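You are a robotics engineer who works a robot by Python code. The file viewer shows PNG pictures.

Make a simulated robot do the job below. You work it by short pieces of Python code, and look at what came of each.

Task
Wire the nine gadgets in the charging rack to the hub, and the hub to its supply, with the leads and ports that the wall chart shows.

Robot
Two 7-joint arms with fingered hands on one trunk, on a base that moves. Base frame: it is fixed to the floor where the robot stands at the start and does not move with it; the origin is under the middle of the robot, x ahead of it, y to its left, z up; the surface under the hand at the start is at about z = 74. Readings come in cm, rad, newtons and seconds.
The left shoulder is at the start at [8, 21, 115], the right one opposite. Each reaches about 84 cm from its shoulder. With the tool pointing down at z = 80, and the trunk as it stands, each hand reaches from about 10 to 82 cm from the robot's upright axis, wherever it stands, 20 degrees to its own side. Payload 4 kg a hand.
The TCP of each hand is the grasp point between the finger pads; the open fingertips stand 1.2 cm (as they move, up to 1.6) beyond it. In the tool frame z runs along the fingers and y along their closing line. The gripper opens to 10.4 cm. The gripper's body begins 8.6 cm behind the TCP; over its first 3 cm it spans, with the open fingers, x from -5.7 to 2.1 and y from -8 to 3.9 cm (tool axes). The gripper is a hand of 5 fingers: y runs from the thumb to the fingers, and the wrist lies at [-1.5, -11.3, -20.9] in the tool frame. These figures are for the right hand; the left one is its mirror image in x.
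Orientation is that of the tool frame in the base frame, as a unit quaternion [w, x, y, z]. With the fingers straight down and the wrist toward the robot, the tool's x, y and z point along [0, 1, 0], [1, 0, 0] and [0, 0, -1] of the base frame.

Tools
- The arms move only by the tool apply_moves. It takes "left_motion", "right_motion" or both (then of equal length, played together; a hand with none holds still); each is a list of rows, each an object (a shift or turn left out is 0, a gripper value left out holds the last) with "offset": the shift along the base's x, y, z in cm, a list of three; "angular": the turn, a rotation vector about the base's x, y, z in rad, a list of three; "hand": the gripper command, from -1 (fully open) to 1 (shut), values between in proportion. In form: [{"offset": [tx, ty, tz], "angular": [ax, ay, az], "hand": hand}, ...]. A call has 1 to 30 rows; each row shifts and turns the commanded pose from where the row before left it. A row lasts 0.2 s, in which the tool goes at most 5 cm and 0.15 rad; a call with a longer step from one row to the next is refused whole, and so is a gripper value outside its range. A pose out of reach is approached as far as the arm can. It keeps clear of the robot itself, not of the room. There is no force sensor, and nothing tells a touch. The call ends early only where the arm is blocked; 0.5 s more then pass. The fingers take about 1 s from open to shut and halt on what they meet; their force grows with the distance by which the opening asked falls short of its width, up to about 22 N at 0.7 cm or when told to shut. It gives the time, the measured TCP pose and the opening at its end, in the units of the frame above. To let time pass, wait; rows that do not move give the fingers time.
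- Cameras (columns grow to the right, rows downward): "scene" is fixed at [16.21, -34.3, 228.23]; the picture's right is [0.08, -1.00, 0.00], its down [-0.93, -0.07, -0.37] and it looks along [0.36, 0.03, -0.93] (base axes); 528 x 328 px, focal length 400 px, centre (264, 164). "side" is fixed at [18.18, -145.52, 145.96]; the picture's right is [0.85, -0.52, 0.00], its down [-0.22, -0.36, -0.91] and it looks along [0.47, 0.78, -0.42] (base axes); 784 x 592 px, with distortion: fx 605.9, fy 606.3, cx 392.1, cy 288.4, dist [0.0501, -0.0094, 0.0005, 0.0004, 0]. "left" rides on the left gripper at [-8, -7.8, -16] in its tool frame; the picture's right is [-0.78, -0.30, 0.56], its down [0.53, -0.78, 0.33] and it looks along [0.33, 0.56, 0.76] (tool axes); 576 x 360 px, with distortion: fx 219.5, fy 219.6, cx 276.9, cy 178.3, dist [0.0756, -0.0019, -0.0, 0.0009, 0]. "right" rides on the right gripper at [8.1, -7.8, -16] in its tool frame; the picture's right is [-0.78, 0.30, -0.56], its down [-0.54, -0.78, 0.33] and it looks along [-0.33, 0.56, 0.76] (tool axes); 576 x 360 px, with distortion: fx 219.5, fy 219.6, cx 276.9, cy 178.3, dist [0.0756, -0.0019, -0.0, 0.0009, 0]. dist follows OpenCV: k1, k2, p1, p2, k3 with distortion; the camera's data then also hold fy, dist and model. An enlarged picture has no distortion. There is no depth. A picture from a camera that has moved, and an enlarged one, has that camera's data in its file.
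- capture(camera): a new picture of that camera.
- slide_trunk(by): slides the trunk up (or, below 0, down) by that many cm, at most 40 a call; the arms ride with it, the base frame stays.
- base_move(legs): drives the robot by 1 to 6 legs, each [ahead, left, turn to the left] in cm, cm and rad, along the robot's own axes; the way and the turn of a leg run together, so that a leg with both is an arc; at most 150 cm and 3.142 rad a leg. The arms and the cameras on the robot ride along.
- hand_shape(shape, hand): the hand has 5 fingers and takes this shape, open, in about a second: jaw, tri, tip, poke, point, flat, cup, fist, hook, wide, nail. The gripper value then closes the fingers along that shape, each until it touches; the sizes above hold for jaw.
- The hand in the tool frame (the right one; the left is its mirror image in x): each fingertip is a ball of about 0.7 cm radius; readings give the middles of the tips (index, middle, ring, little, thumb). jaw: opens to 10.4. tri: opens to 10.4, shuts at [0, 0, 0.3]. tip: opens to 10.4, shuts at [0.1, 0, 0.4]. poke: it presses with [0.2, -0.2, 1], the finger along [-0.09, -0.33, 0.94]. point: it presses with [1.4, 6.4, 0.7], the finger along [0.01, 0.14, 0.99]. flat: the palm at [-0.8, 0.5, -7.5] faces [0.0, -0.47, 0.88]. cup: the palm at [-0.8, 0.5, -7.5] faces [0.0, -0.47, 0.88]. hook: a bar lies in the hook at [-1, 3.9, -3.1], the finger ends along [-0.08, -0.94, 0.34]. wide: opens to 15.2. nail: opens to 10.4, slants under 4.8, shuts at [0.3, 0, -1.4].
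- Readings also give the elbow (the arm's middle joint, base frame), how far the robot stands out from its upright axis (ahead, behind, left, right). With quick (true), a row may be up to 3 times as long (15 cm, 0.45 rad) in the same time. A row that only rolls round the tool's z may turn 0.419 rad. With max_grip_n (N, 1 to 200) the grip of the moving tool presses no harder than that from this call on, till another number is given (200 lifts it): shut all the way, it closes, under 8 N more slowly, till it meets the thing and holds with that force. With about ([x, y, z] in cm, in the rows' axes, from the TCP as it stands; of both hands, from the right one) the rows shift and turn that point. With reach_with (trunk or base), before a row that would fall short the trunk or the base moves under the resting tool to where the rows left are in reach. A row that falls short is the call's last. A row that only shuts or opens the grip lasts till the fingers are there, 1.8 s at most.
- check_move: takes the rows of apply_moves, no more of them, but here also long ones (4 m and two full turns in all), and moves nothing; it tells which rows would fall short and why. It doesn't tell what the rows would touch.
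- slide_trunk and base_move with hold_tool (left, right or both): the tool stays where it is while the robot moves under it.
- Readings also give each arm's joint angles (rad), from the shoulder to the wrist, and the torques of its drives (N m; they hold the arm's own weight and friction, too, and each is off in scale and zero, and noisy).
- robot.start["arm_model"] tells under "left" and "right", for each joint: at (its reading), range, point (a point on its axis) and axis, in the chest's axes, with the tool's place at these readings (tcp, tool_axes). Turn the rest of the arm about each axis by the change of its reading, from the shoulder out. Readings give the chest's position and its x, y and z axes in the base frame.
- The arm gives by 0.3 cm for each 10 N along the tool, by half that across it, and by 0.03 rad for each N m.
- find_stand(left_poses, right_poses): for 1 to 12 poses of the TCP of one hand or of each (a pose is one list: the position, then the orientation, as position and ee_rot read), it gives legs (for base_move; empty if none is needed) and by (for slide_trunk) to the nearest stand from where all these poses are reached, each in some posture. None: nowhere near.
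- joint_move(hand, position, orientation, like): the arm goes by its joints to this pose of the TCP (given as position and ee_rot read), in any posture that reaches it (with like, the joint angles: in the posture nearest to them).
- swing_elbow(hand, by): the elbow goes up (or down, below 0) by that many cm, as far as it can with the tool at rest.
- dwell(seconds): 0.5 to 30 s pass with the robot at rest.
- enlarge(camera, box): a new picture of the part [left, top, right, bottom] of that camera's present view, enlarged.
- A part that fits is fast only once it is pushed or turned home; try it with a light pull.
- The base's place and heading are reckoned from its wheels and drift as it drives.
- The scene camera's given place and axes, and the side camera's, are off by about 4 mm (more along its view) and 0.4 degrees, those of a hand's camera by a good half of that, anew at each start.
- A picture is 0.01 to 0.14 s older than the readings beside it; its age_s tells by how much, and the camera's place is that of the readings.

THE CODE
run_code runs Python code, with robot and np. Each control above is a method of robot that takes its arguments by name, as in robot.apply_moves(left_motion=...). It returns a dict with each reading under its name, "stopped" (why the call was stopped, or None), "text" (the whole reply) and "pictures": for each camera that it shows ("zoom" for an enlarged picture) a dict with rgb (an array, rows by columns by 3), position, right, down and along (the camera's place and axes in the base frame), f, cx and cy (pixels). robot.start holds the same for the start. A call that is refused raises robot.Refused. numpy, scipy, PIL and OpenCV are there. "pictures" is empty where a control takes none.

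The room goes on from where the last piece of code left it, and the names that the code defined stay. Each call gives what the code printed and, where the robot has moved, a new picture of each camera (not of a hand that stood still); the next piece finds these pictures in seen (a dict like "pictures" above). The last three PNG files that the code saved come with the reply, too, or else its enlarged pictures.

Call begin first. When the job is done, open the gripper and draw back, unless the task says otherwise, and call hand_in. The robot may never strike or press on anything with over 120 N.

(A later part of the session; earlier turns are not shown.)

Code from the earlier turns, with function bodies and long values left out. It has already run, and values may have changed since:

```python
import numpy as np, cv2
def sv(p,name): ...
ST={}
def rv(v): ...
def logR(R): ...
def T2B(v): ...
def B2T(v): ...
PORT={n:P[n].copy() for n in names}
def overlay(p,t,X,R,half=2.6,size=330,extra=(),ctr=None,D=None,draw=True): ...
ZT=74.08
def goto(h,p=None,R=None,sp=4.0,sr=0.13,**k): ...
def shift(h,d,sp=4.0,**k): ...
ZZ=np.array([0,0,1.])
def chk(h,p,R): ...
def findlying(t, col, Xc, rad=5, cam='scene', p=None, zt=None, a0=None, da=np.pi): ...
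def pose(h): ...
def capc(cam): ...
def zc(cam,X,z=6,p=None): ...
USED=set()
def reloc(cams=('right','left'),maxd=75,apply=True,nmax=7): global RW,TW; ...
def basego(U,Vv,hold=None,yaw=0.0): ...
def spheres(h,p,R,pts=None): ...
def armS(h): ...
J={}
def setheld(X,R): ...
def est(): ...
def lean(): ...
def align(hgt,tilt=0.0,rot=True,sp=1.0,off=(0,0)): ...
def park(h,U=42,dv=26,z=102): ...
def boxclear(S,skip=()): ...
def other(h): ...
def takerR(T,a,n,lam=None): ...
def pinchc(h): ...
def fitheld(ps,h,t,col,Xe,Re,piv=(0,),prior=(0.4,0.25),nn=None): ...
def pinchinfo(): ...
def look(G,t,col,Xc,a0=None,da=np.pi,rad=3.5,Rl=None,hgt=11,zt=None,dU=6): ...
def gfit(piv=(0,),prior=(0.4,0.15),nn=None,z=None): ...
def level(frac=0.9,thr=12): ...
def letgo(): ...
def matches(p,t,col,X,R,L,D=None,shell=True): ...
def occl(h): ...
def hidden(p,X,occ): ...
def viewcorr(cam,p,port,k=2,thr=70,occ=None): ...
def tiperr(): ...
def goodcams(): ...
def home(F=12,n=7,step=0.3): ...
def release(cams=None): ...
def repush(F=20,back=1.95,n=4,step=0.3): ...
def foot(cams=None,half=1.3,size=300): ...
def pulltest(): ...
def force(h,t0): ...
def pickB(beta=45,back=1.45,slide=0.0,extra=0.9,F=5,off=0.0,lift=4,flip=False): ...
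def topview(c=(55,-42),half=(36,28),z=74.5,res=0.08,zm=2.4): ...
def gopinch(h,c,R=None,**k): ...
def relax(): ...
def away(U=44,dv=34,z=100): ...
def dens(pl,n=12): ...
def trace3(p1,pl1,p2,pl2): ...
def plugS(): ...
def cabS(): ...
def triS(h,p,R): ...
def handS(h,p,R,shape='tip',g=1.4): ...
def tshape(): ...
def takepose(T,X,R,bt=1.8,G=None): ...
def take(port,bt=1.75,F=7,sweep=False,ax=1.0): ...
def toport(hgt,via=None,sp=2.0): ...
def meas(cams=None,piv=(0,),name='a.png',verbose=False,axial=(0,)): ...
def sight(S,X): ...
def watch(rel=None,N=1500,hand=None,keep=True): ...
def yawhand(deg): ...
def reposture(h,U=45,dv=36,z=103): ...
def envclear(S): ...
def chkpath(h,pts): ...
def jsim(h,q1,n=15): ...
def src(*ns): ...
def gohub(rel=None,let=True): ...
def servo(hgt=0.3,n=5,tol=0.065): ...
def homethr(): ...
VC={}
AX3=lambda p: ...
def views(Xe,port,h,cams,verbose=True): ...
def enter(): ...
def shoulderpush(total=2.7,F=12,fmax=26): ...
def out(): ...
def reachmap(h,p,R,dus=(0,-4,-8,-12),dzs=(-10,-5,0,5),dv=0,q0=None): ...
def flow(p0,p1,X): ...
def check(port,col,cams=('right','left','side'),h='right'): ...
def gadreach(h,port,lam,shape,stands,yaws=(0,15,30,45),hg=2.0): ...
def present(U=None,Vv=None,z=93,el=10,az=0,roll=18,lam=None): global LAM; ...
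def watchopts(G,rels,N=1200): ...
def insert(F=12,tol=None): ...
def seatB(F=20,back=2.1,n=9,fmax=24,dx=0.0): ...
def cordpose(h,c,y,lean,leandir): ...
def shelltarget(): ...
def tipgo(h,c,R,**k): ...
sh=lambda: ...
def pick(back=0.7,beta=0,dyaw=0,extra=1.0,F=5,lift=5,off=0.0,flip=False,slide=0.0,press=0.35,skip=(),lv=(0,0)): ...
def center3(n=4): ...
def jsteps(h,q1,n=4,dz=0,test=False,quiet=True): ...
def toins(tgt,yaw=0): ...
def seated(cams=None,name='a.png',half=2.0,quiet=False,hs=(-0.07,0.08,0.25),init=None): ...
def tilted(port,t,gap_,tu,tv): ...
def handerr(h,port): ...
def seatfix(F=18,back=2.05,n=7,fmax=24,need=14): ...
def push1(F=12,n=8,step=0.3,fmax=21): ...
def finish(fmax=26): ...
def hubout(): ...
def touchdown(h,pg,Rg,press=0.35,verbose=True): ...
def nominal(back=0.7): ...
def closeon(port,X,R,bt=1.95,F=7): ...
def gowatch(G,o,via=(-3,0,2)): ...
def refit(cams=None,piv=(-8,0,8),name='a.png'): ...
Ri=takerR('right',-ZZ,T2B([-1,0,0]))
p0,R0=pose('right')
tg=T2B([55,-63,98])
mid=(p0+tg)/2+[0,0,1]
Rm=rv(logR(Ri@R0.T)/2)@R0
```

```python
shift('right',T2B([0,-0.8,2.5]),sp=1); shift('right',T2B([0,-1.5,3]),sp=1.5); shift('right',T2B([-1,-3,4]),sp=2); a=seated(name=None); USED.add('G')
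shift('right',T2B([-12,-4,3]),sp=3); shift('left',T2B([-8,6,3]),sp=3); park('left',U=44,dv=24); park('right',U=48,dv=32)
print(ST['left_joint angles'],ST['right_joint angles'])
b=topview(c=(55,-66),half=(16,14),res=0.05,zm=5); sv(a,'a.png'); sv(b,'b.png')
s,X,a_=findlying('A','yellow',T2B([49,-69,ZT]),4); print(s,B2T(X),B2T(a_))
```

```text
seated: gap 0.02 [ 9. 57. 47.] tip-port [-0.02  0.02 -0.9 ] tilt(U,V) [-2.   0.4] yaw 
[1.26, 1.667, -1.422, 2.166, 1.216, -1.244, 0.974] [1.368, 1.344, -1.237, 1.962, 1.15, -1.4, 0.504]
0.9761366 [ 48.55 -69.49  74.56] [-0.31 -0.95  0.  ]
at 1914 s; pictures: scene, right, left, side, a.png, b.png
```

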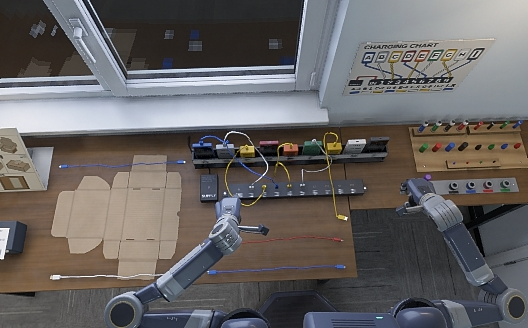

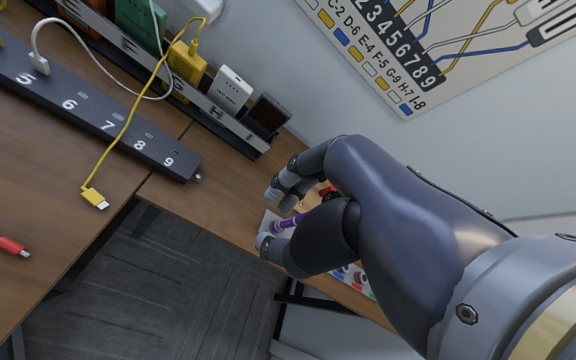

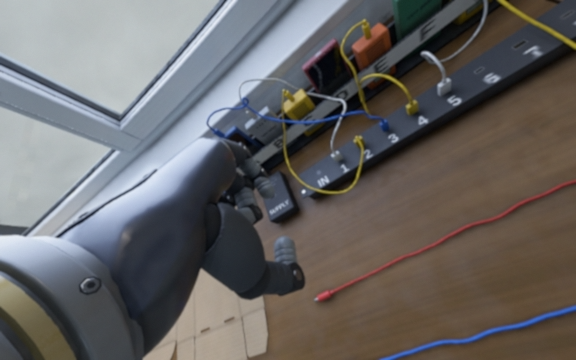

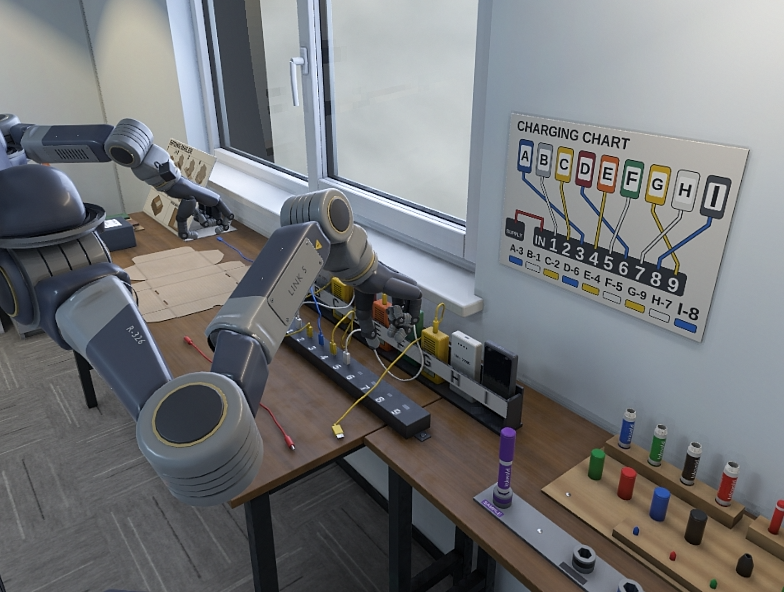

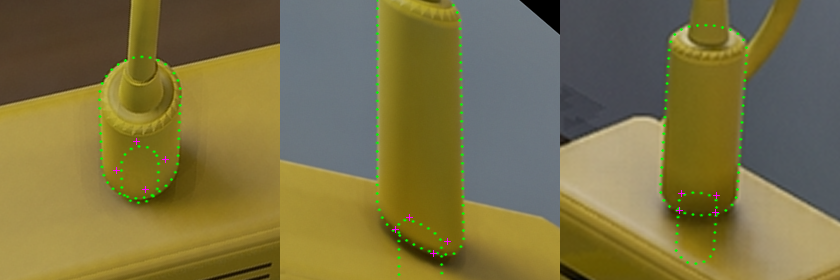

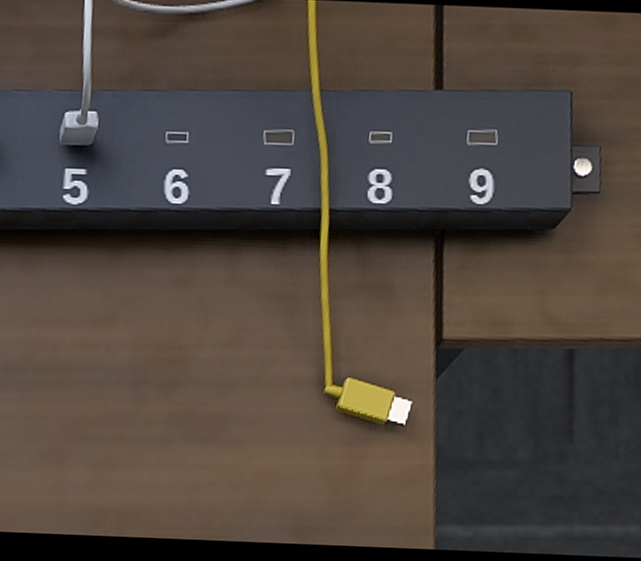

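```python
park('right',U=42,dv=22,z=101); basego(1,-64); reloc()
im=look('right','A','yellow',T2B([48.5,-69.5,ZT+.4]),a0=T2B([-0.3,-0.95,0]),da=0.6,rad=2.0); print(B2T(J['X']),B2T(J['R'][:,2])); sv(im,'a.png')
```

```text
base [  0.74 -64.02   0.01] None
reloc [0.08 0.01] -0.25 [('r6', 0.11), ('r7', 0.09), ('r8', 0.07), ('r9', 0.05), ('rH', 0.11), ('rI', 0.12), ('l6', 0.03), ('l7', 0.04), ('l8', 0.06), ('l9', 0.14), ('lD', 0.17)]
lying [ 48.54 -69.31  74.48] [-0.3  -0.95  0.  ] [160.]
coarse 1.08
[ 48.54 -69.31  74.48] [-0.3  -0.95  0.  ]
at 1921 s; pictures: scene, right, left, side, a.png
```

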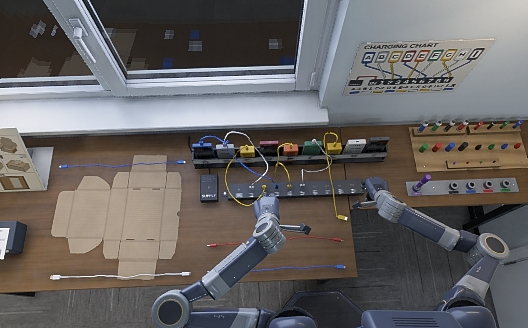

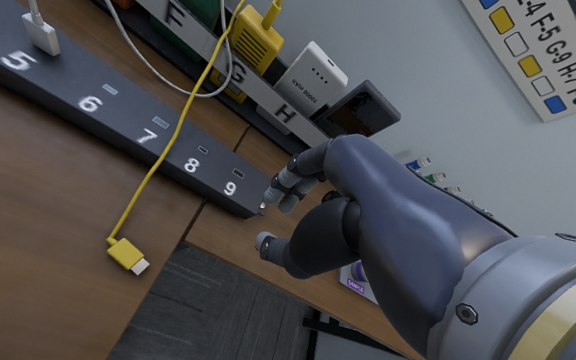

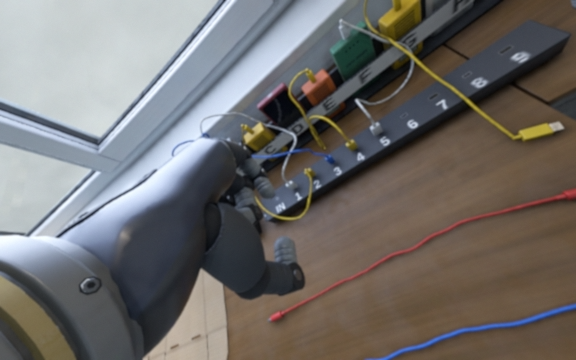

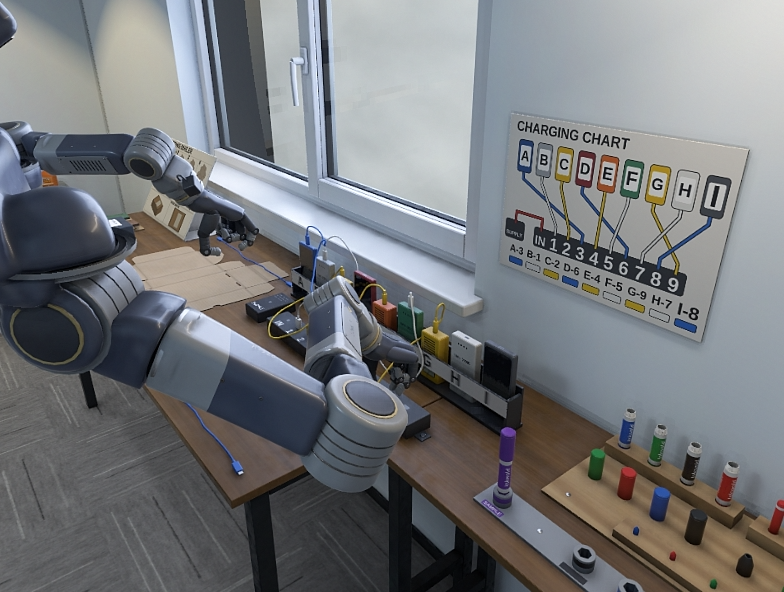

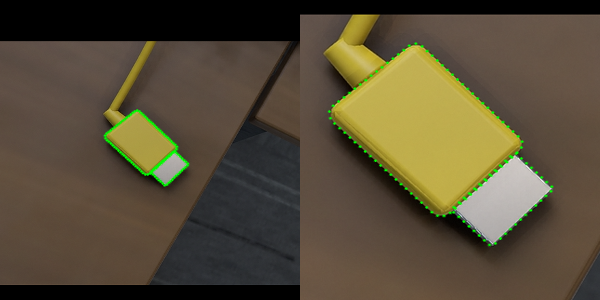

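```python
im=pick(back=0.7,extra=0.8,lv=(1.5,0)); ims=[im]
if im is not None and ST['right_opening']>0.8:
    im2=present(U=50.5,lam=25); ims.append(im2)
def stack(ims,w=720,name='a.png'): sv(np.vstack([cv2.resize(i,(w,int(i.shape[0]*w/i.shape[1]))) for i in ims if i is not None]),name)
stack(ims)
```

```text
clear {'hub': 3.52, 'rack': 17.62, 'marker': 18.14, 'G': 18.98}
corr [-0.1  -0.08  0.  ] [108.]
down [ 0.1  -0.03 -0.21] [0.57, 0.72]
opening 1.27 [0.42, 1.32, -1.36] [0.24, -1.4, -1.55]
open 1.27 T [1.599, 0.939, -1.634, 2.019, 1.48, -0.981, 2.056]
gfit [92. 50.] [ 50.44 -63.72  93.21] axis [-0.01 -0.99 -0.15] pinch at [-0.25  0.14 -0.52] off [ 0.03 -0.31]
at 1943 s; pictures: scene, right, left, side, a.png
```

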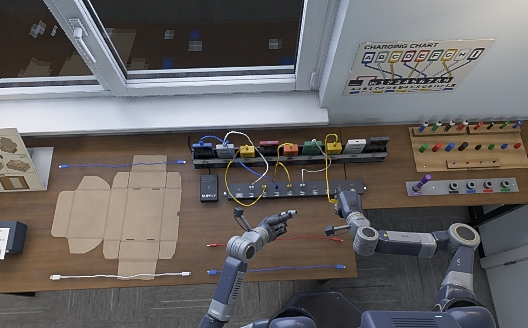

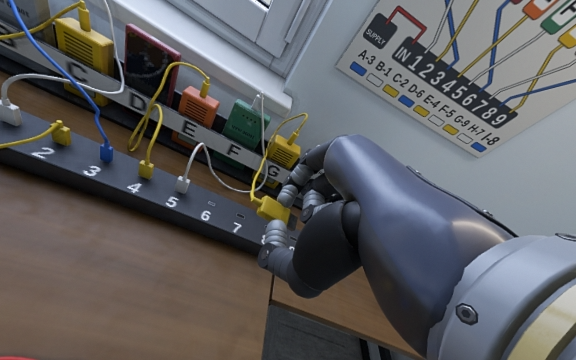

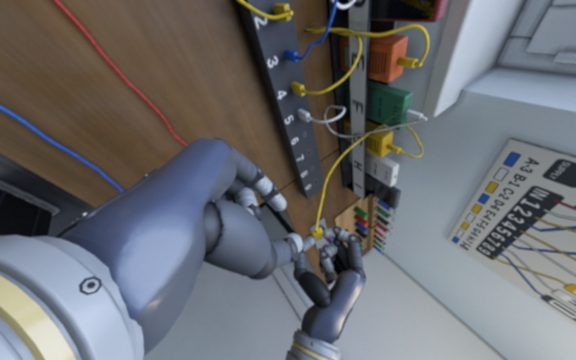

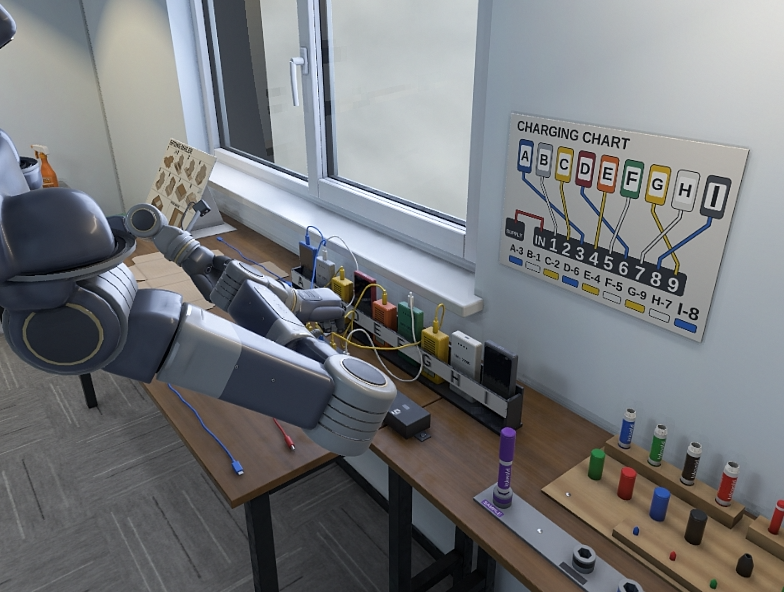

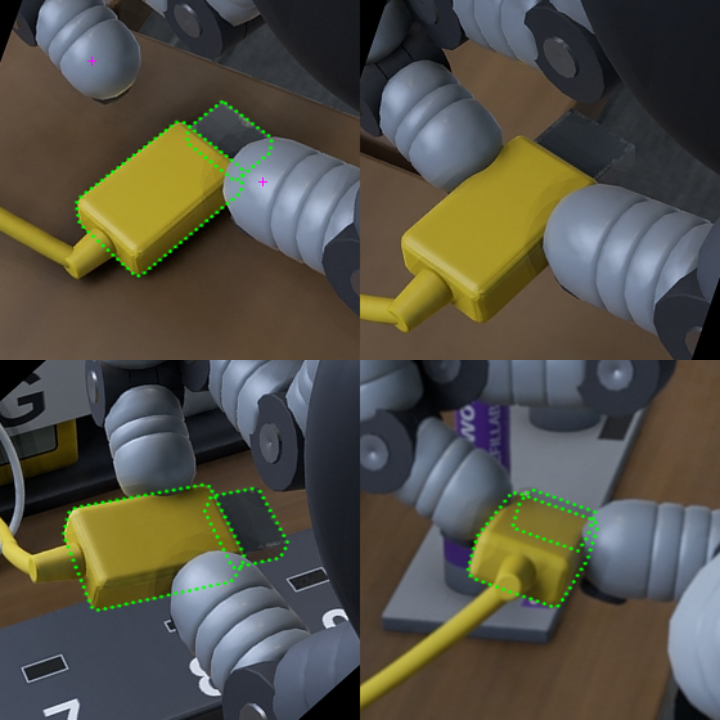

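```python
im=take('9',bt=1.95,sweep=True,ax=0.8)
if im is not None: sv(im,'a.png')
print('h' in J, ST['left_joint angles'])
```

```text
gap 0.61 0.75 every row is in reach
gfit [68. 38.] [ 50.55 -63.71  93.07] axis [ 0.02 -0.98 -0.18] pinch at [-0.3   0.25 -0.54] off [-0.1  -0.25]
T 0.04 [[-0.09, 0.71, 0.39], [0.95, -0.37, -5.65]] [-0.03, -1.14, 0.28]
True [1.044, 0.63, -1.538, 1.899, 0.834, -0.941, 2.489]
at 1954 s; pictures: scene, left, side, a.png
```

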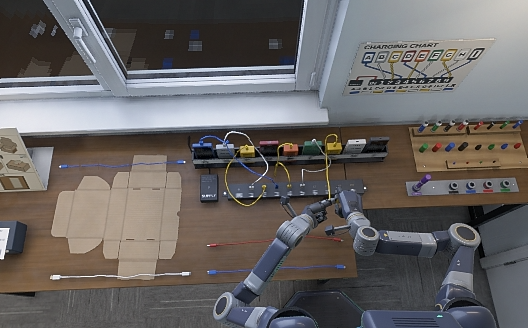

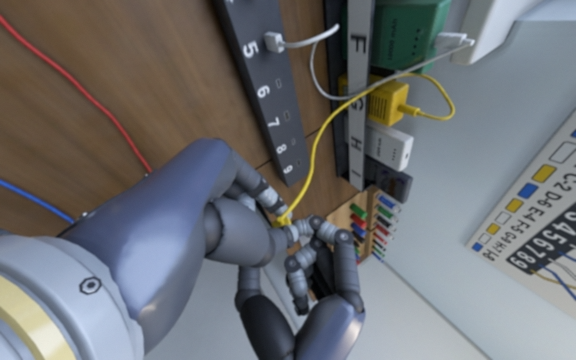

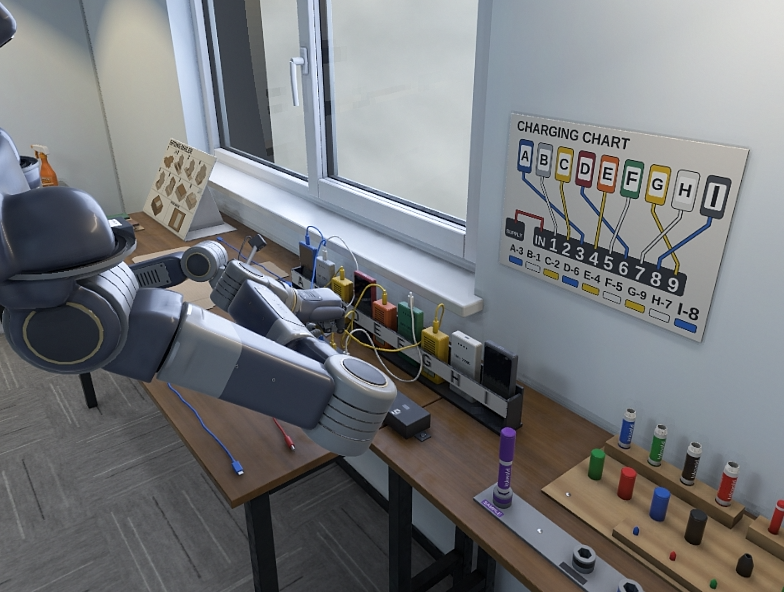

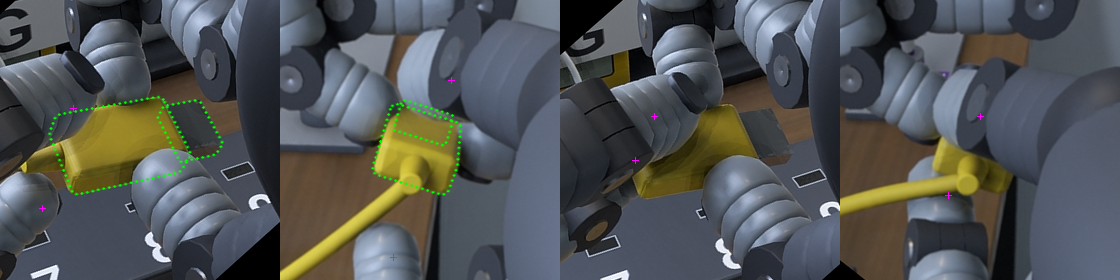

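```python
letgo(); VC.clear(); refit(); shift('right',T2B([-7,-6,4]),sp=3)
J['yaw']=0
def turndown(U,Vv,z,sp=2):
    h=J['h']; Ri=takerR(h,-ZZ,T2B([-1,0,0])); p0,R0=pose(h); tg=T2B([U,Vv,z]); mid=(p0+tg)/2+[0,0,1]; Rm=rv(logR(Ri@R0.T)/2)@R0
    c=chkpath(h,[(mid,Rm),(tg,Ri)])
    if not c.startswith('every'): print(c); return False
    goto(h,mid,Rm,sp=sp,sr=0.1); goto(h,tg,Ri,sp=sp,sr=0.1); print(ST[h+'_joint angles'],B2T(ST[h+'_elbow'])); return True
if turndown(53,-69,92):
    print(toport(5,via=[-5,0,2]),toport(3)); print(ST['left_joint angles'],B2T(ST['left_elbow']),lean())
    obs=watchopts('right',[[-25,-20,14],[-28,-8,12],[-15,-27,13],[-5,-30,12]])
```

```text
T open 0.0
refit [ 1. 96. 37.] [ 0.71 -0.08 -2.17] 0.54 [[-0.07, 0.72, 0.51], [0.89, -0.22, -5.91]] [0.11, -1.06, 0.43]
[0.387, 1.335, -1.663, 1.662, 0.712, -0.995, 1.646] [ 35.41 -30.12 111.96]
True True
[0.122, 1.251, -1.677, 0.93, 1.47, -0.517, 0.538] [ 37.03 -37.39 109.77] 26.2
[-25, -20, 14] 19 sight 2.2 tcp [ 55.25 -92.61  95.06] [ 1.6   0.7  -1.6   1.35 -0.28  0.85  1.04] clear 2.6
[-28, -8, 12] 7 sight 2.8 tcp [ 49.05 -92.73  82.  ] [ 1.5   1.01 -2.37  1.85 -0.81 -0.94  1.76] clear 2.4
[-15, -27, 13] 25 sight 3.4 tcp [ 57.06 -90.05  98.6 ] [ 1.26  0.91 -1.35  1.14 -0.5   1.26  0.47] clear 5.4
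[-5, -30, 12] 4 sight 1.4 tcp [ 47.98 -89.2   88.13] [ 1.05  0.86 -1.18  0.74  2.03 -1.74  0.78] clear 2.0
at 1968 s; pictures: scene, right, left, side, a.png
```

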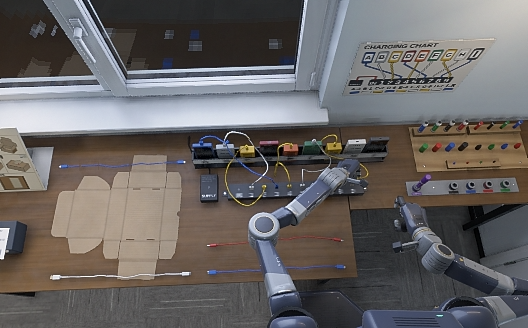

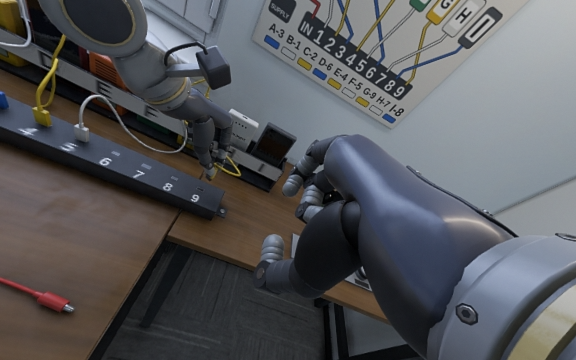

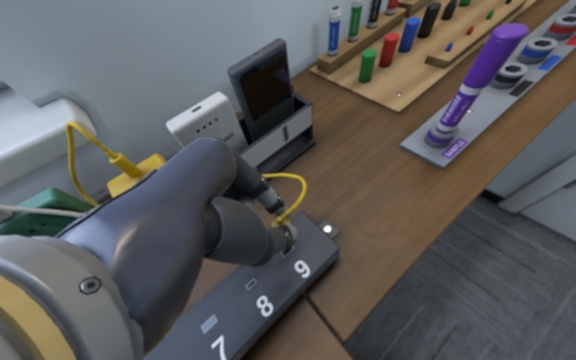

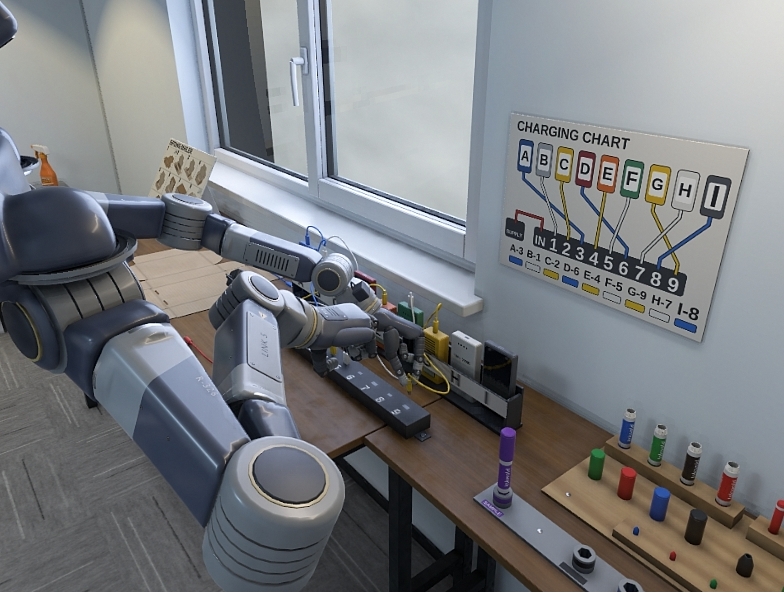

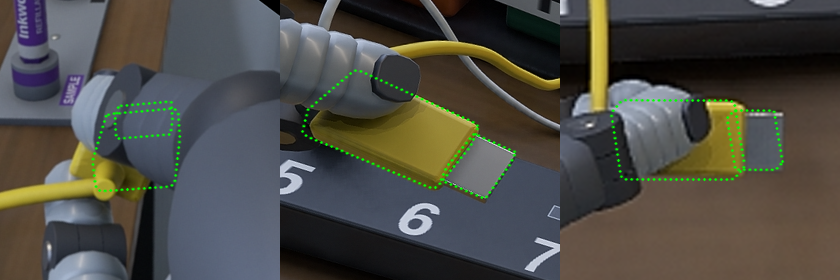

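```python
print(B2T(capc('right')['position']-PORT['9'])); J['cams']=('left','right','side','scene'); toport(2.0,sp=1); meas(piv=(-12,0,12),verbose=True); pinchinfo()
```

```text
[-29.69  -1.96  34.43]
  left [('H', [-0.05, 0.06, -0.1], 139), ('I', [-0.01, 0.04, -0.06], 138)]
  right [('9', [0.07, 0.02, 0.06], 240), ('8', [0.06, 0.02, 0.05], 232), ('7', [0.06, 0.01, 0.05], 201)]
[13. 67. 60.  0.] [] lean 25.7 tip-port [ 0.16 -0.2   2.  ] tilt(U,V) [1.6 0.3] yaw -27.5
tips tool [-0.07, 0.72, 0.51] [0.11, -1.06, 0.43] in plug [ 0.54 -1.   -1.95] [ 0.49  0.79 -1.96]
at 1968 s; pictures: scene, left, side, a.png
```

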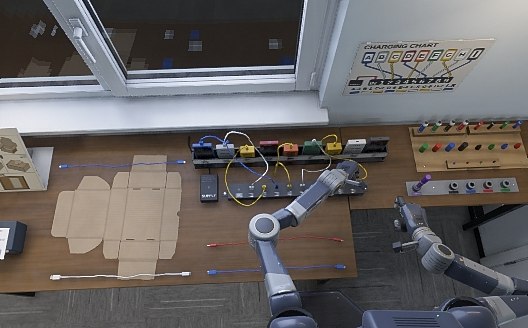

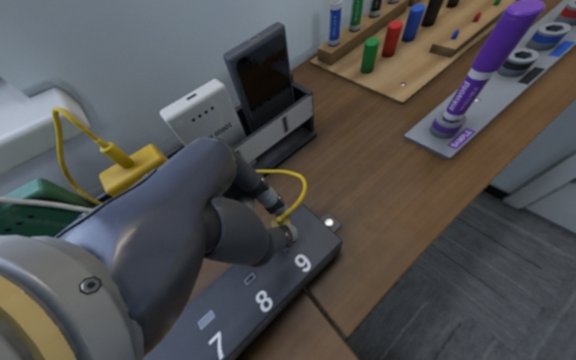

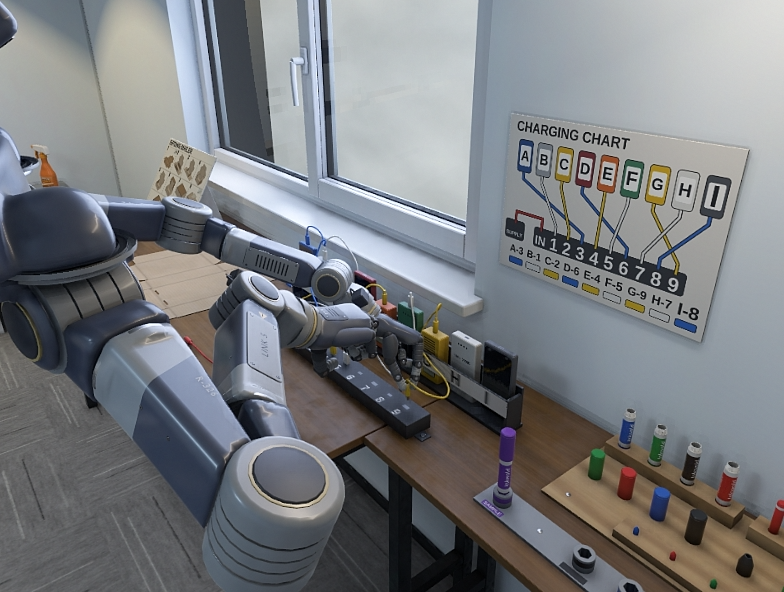

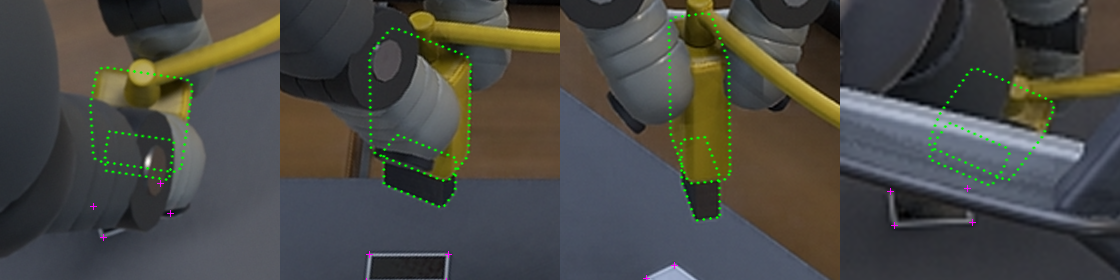

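```python
align(1.5)
p,R=pose('right'); X=PORT['9']+[0,0,1]
for d in ([3,-2,-12],[2,-2,-15],[0,0,-15]):
    pn=p+T2B(d); S=spheres('right',pn,R); print(d,B2T(pn),round(sight(S,X),1),round(envclear(S),1),round(min(np.linalg.norm(a-b)-r1-r2 for a,r1 in S for b,r2 in armS('left')),1),chk('right',pn,R))
shift('right',T2B([2,-2,-13]),sp=2); VC.clear()
meas(piv=(-6,0,6),verbose=True); pinchinfo(); print(ST['left_joint angles'],B2T(pose('left')[1][:,1]))
```

```text
[3, -2, -12] [ 46.48 -83.1   85.92] -0.5 4.1 10.0 every row is in reach
[2, -2, -15] [ 45.48 -83.1   82.92] 1.6 3.4 12.2 every row is in reach
[0, 0, -15] [ 43.48 -81.1   82.92] 3.8 3.4 12.2 every row is in reach
  left [('H', [-0.04, 0.11, -0.07], 143), ('I', [-0.0, 0.04, -0.04], 149)]
  right [('9', [0.04, -0.08, 0.04], 218), ('8', [0.04, -0.1, 0.01], 204), ('7', [0.05, -0.11, -0.0], 211)]
[15. 54. 71.  0.] [] lean 26.6 tip-port [ 0.14 -0.02  1.41] tilt(U,V) [-1.7  0.2] yaw 0.1
tips tool [-0.07, 0.72, 0.51] [0.11, -1.06, 0.43] in plug [ 0.55 -0.79 -2.03] [ 0.51  1.   -1.99]
[0.086, 1.216, -1.733, 1.077, 0.675, -0.702, 1.681] [ 1.    0.09 -0.01]
at 1972 s; pictures: scene, right, left, side, a.png
```

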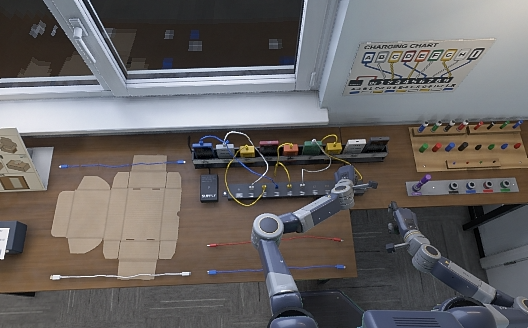

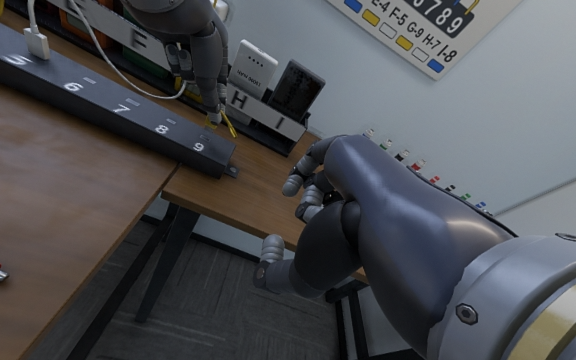

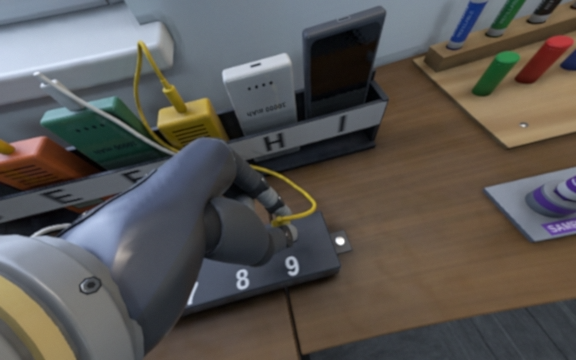

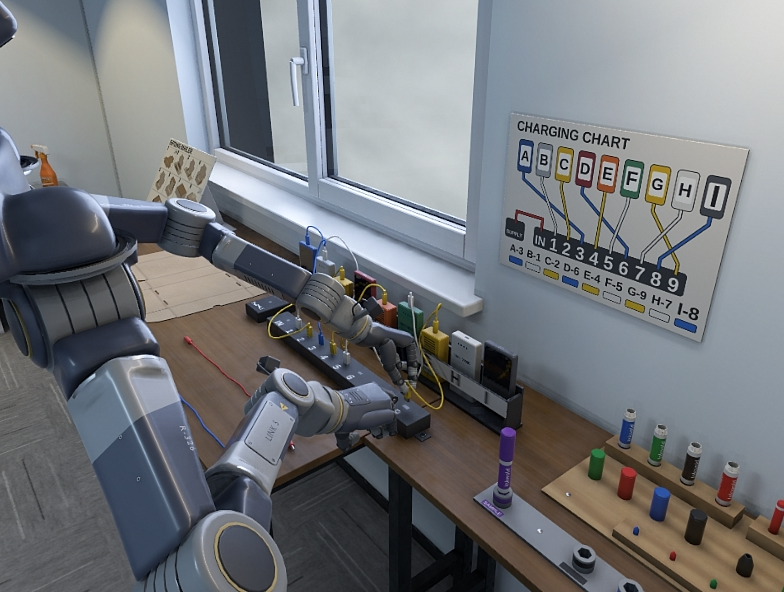

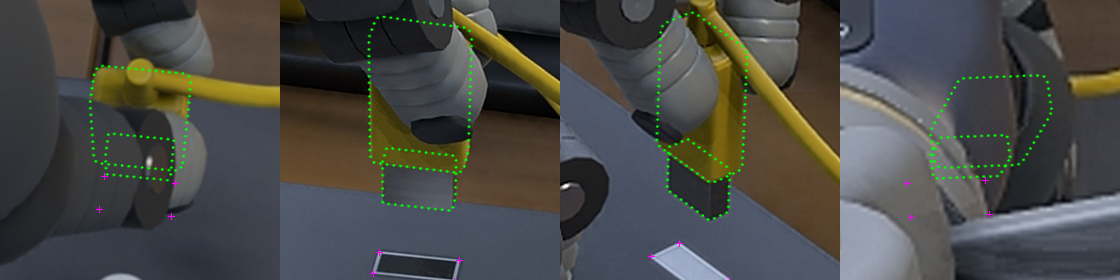

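```python
ok=insert(F=18)
```

```text
[14. 69. 74.] [] lean 26.7 tip-port [ 0.02 -0.09  0.37] tilt(U,V) [-1.1 -0.6] yaw -0.8
[16. 62. 74.] [] lean 26.7 tip-port [0.07 0.05 0.32] tilt(U,V) [0.6 0.2] yaw 0.3
[17. 57. 61.] [] lean 26.7 tip-port [-0.18 -0.05  0.12] tilt(U,V) [-3.3 -1.4] yaw 1.3
[18. 56. 44.] [] lean 26.7 tip-port [-0.23 -0.03  0.14] tilt(U,V) [-8.2 -1.7] yaw 3.1
[17. 42. 47.] [] lean 26.8 tip-port [-0.06  0.02 -0.14] tilt(U,V) [-1.3  0.6] yaw 0.8
[14. 40. 45.] [] lean 26.8 tip-port [-0.02  0.01 -0.25] tilt(U,V) [-2.3  1.6] yaw 0.2
   gap 0.65 f [ 2.5 -0.5 -7.2] pinch [ 0.23 -0.29 -2.03]
[15. 39. 41.] [] lean 27.0 tip-port [-0.12  0.01 -0.34] tilt(U,V) [-5.7  2.6] yaw 2.1
   gap 0.56 f [ 0.5  0.5 -8.1] pinch [ 0.27 -0.07 -1.88]
[13. 37. 36.] [] lean 27.3 tip-port [-0.17  0.01 -0.46] tilt(U,V) [-6.6  0.7] yaw 2.1
   gap 0.44 f [  1.3   0.2 -13.4] pinch [ 0.39 -0.08 -1.87]
[16. 32. 27.] [] lean 27.1 tip-port [-0.17 -0.   -0.74] tilt(U,V) [-5.  -0.3] yaw 3.1
   gap 0.16 f [-1.8  1.2 -8.2] pinch [ 0.31 -0.05 -1.92]
[15. 27. 27.] [] lean 27.1 tip-port [-0.16 -0.02 -0.88] tilt(U,V) [-4.  -0.9] yaw -0.6
   gap 0.02 f [ -4.5   3.1 -10. ] pinch [ 0.39  0.04 -1.95]
[16. 27. 26.] [] lean 27.3 tip-port [-0.2  -0.03 -0.86] tilt(U,V) [-4.5 -0.7] yaw -1.4
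   gap 0.04 f [ -5.2   3.4 -14.4] pinch [ 0.37  0.05 -1.89]
seated: gap -0.01 [52. 14. 55.] tip-port [-0.    0.03 -0.91] tilt(U,V) [1.3 0. ] yaw -2.8
insert True
at 1983 s; pictures: scene, left, side, a.png
```

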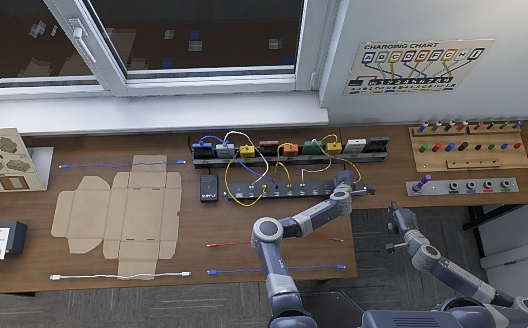

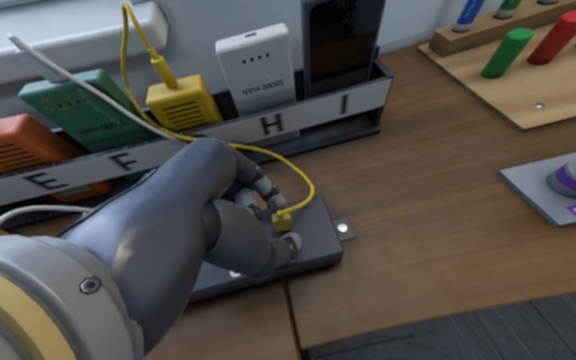

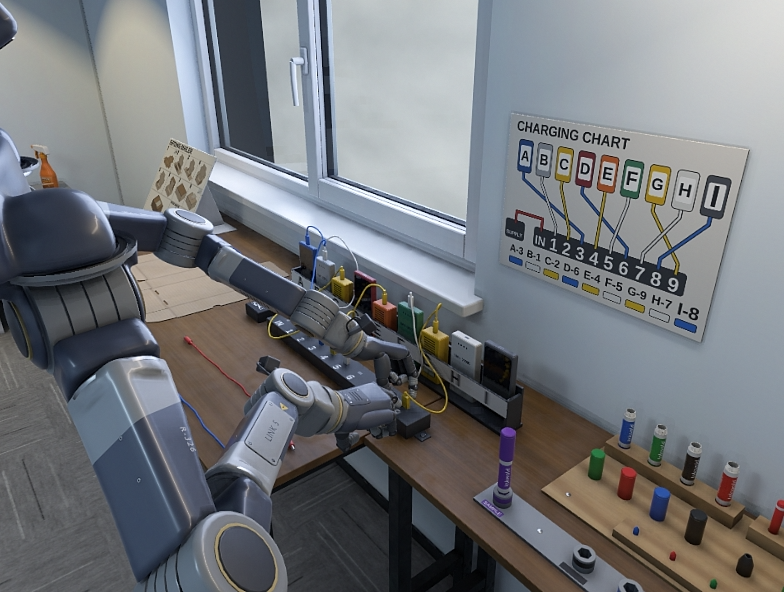

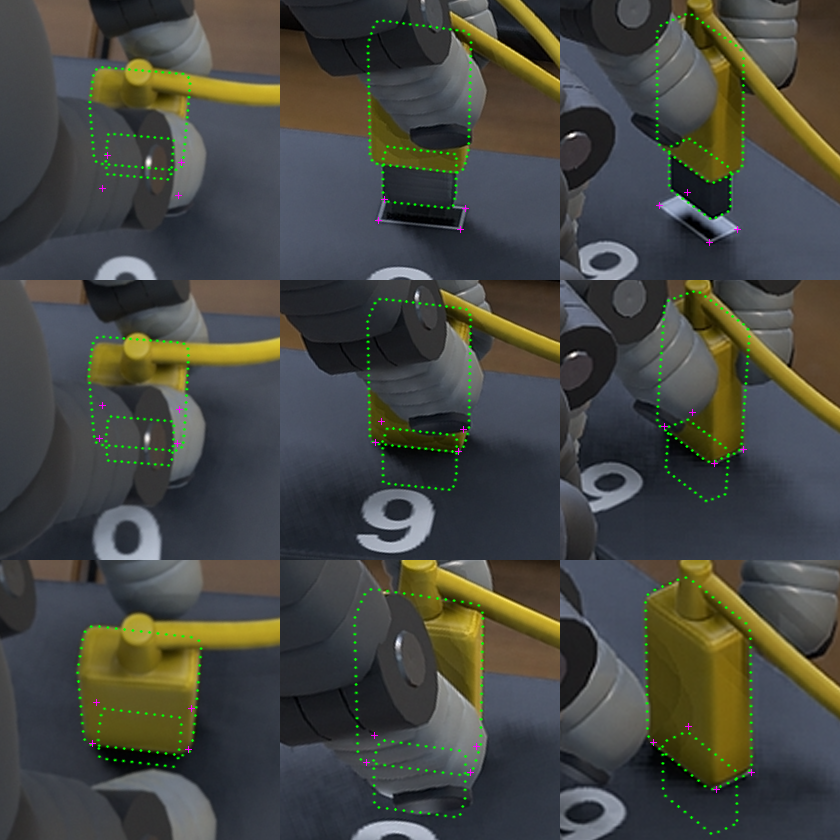

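```python
im=hubout(); sv(im,'a.png')
shift('right',T2B([-2,-2,16]),sp=3); park('left',U=42,dv=22); park('right',U=42,dv=26); print(ST['left_joint angles'],ST['right_joint angles'])
b=topview(c=(52,-45),half=(40,30),res=0.08,zm=2.4); sv(b,'b.png')
```

```text
seated: gap 0.01 [56. 62. 58.] tip-port [-0.02  0.02 -0.89] tilt(U,V) [ 1.2 -0.2] yaw -2.3
[1.227, 1.761, -1.456, 2.265, 1.204, -1.236, 1.159] [1.471, 1.812, -1.473, 2.231, 1.321, -1.056, 0.922]
at 1992 s; pictures: scene, right, left, side, a.png, b.png
```

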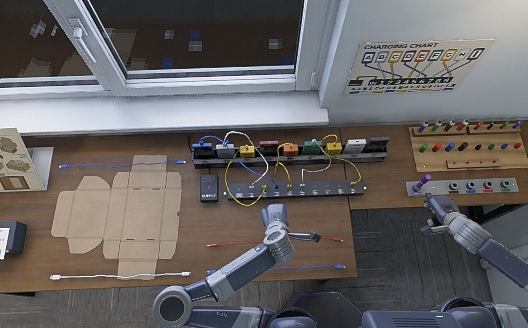

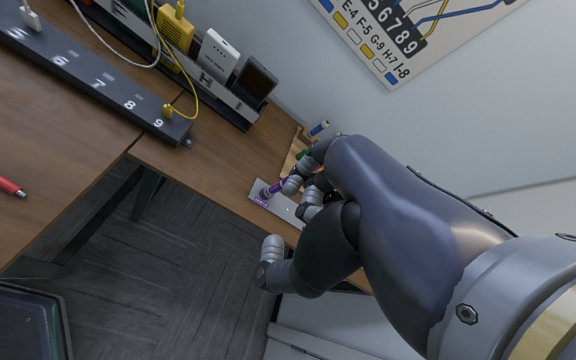

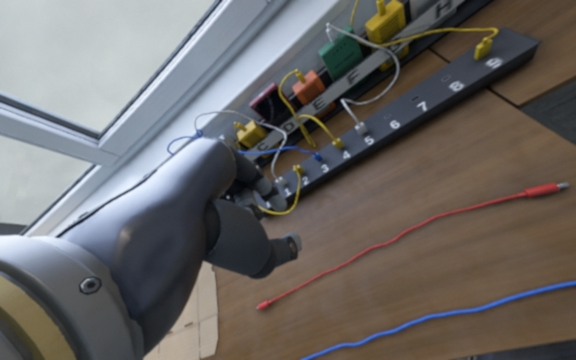

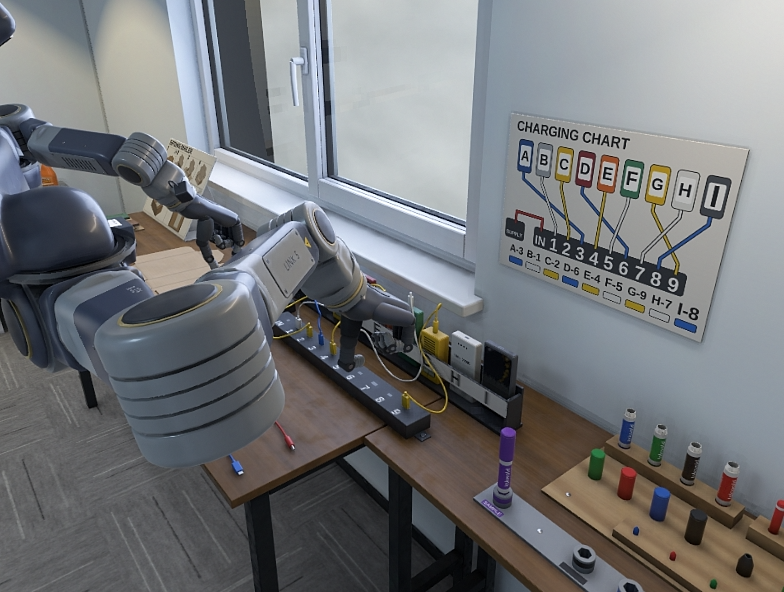

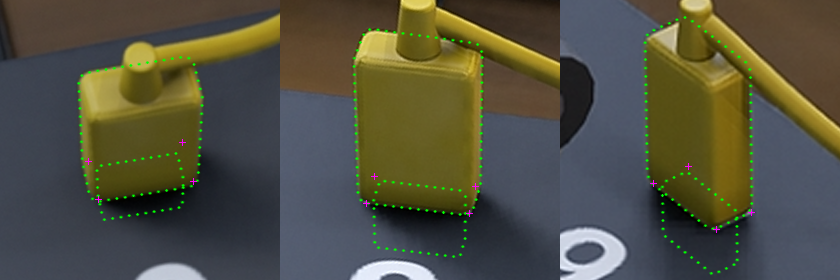

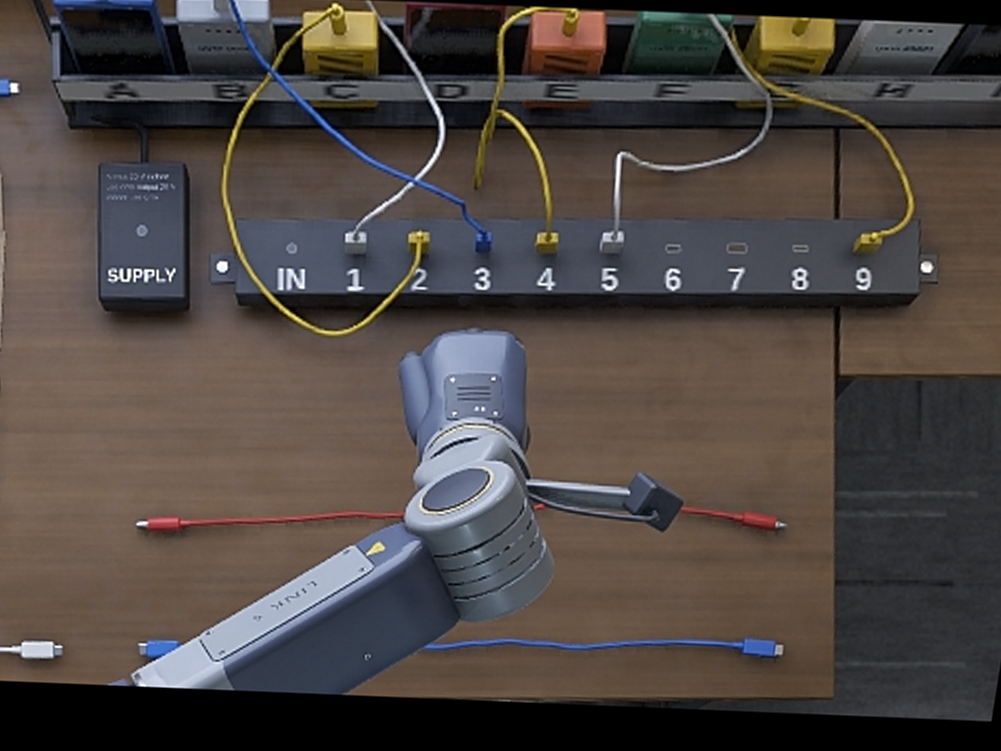

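```python
gadreach('right','6',25,'tip',[(-8,-38),(-8,-45),(-8,-52),(-8,-60),(1,-45),(1,-55)],yaws=(0,))
gadreach('left','D',25,'tip',[(1,-45),(1,-52),(1,-58),(1,-64)],yaws=(0,))
gadreach('left','D',15,'tip',[(1,-45),(1,-52),(1,-58),(1,-64)],yaws=(0,))
gadreach('right','8',25,'tip',[(-8,-55),(1,-55),(1,-65)],yaws=(0,))
gadreach('right','8',15,'tip',[(-8,-55),(1,-55),(1,-65)],yaws=(0,))
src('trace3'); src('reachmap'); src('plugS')
```

```text
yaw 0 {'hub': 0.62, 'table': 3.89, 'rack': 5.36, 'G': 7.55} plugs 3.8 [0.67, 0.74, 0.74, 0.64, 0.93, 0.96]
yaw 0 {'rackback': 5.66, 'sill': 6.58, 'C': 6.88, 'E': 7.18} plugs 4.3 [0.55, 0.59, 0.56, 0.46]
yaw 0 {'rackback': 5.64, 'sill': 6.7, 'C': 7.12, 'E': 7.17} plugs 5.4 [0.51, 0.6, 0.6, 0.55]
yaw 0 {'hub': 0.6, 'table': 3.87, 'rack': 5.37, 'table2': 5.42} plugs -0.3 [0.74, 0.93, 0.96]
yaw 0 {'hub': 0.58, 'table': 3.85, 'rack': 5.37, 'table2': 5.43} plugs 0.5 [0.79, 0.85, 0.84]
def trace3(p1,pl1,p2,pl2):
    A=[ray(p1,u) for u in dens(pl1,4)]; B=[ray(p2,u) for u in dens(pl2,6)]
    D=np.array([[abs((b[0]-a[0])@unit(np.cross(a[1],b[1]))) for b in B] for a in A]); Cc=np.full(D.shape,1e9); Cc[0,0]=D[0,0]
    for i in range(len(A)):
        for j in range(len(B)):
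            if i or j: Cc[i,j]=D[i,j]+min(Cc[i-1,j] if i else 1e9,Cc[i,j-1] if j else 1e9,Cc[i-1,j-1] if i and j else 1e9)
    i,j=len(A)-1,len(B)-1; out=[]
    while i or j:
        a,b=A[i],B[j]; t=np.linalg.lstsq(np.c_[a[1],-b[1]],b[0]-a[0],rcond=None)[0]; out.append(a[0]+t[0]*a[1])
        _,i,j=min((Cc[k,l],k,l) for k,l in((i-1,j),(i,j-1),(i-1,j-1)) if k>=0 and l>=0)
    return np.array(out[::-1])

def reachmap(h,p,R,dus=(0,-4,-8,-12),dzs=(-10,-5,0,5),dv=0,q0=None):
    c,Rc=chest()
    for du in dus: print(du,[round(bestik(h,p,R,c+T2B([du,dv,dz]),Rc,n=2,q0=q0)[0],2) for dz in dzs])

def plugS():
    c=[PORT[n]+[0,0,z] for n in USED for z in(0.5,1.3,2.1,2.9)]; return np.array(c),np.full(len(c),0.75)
at 1992 s; pictures: none, as the robot has not moved
```

```python
basego(-8,-45); reloc()
im=look('left','C','blue',T2B([30.1,-16.6,ZT+.35]),a0=T2B([0,1,0]),da=0.8,rad=2.5); print(B2T(J['X']),B2T(J['R'][:,2])); sv(im,'a.png')
```

```text
base [ -7.85 -44.33   0.  ] None
reloc [-0.16  0.26] 0.41 [('r6', 0.04), ('r7', 0.02), ('r8', 0.02), ('rH', 0.08), ('rI', 0.14), ('lIN', 0.12)]
lying [ 30.23 -16.63  74.43] [-0.  1. -0.] [112.]
coarse 1.19
[ 30.23 -16.63  74.43] [-0.  1. -0.]
at 1998 s; pictures: scene, right, left, side, a.png
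```

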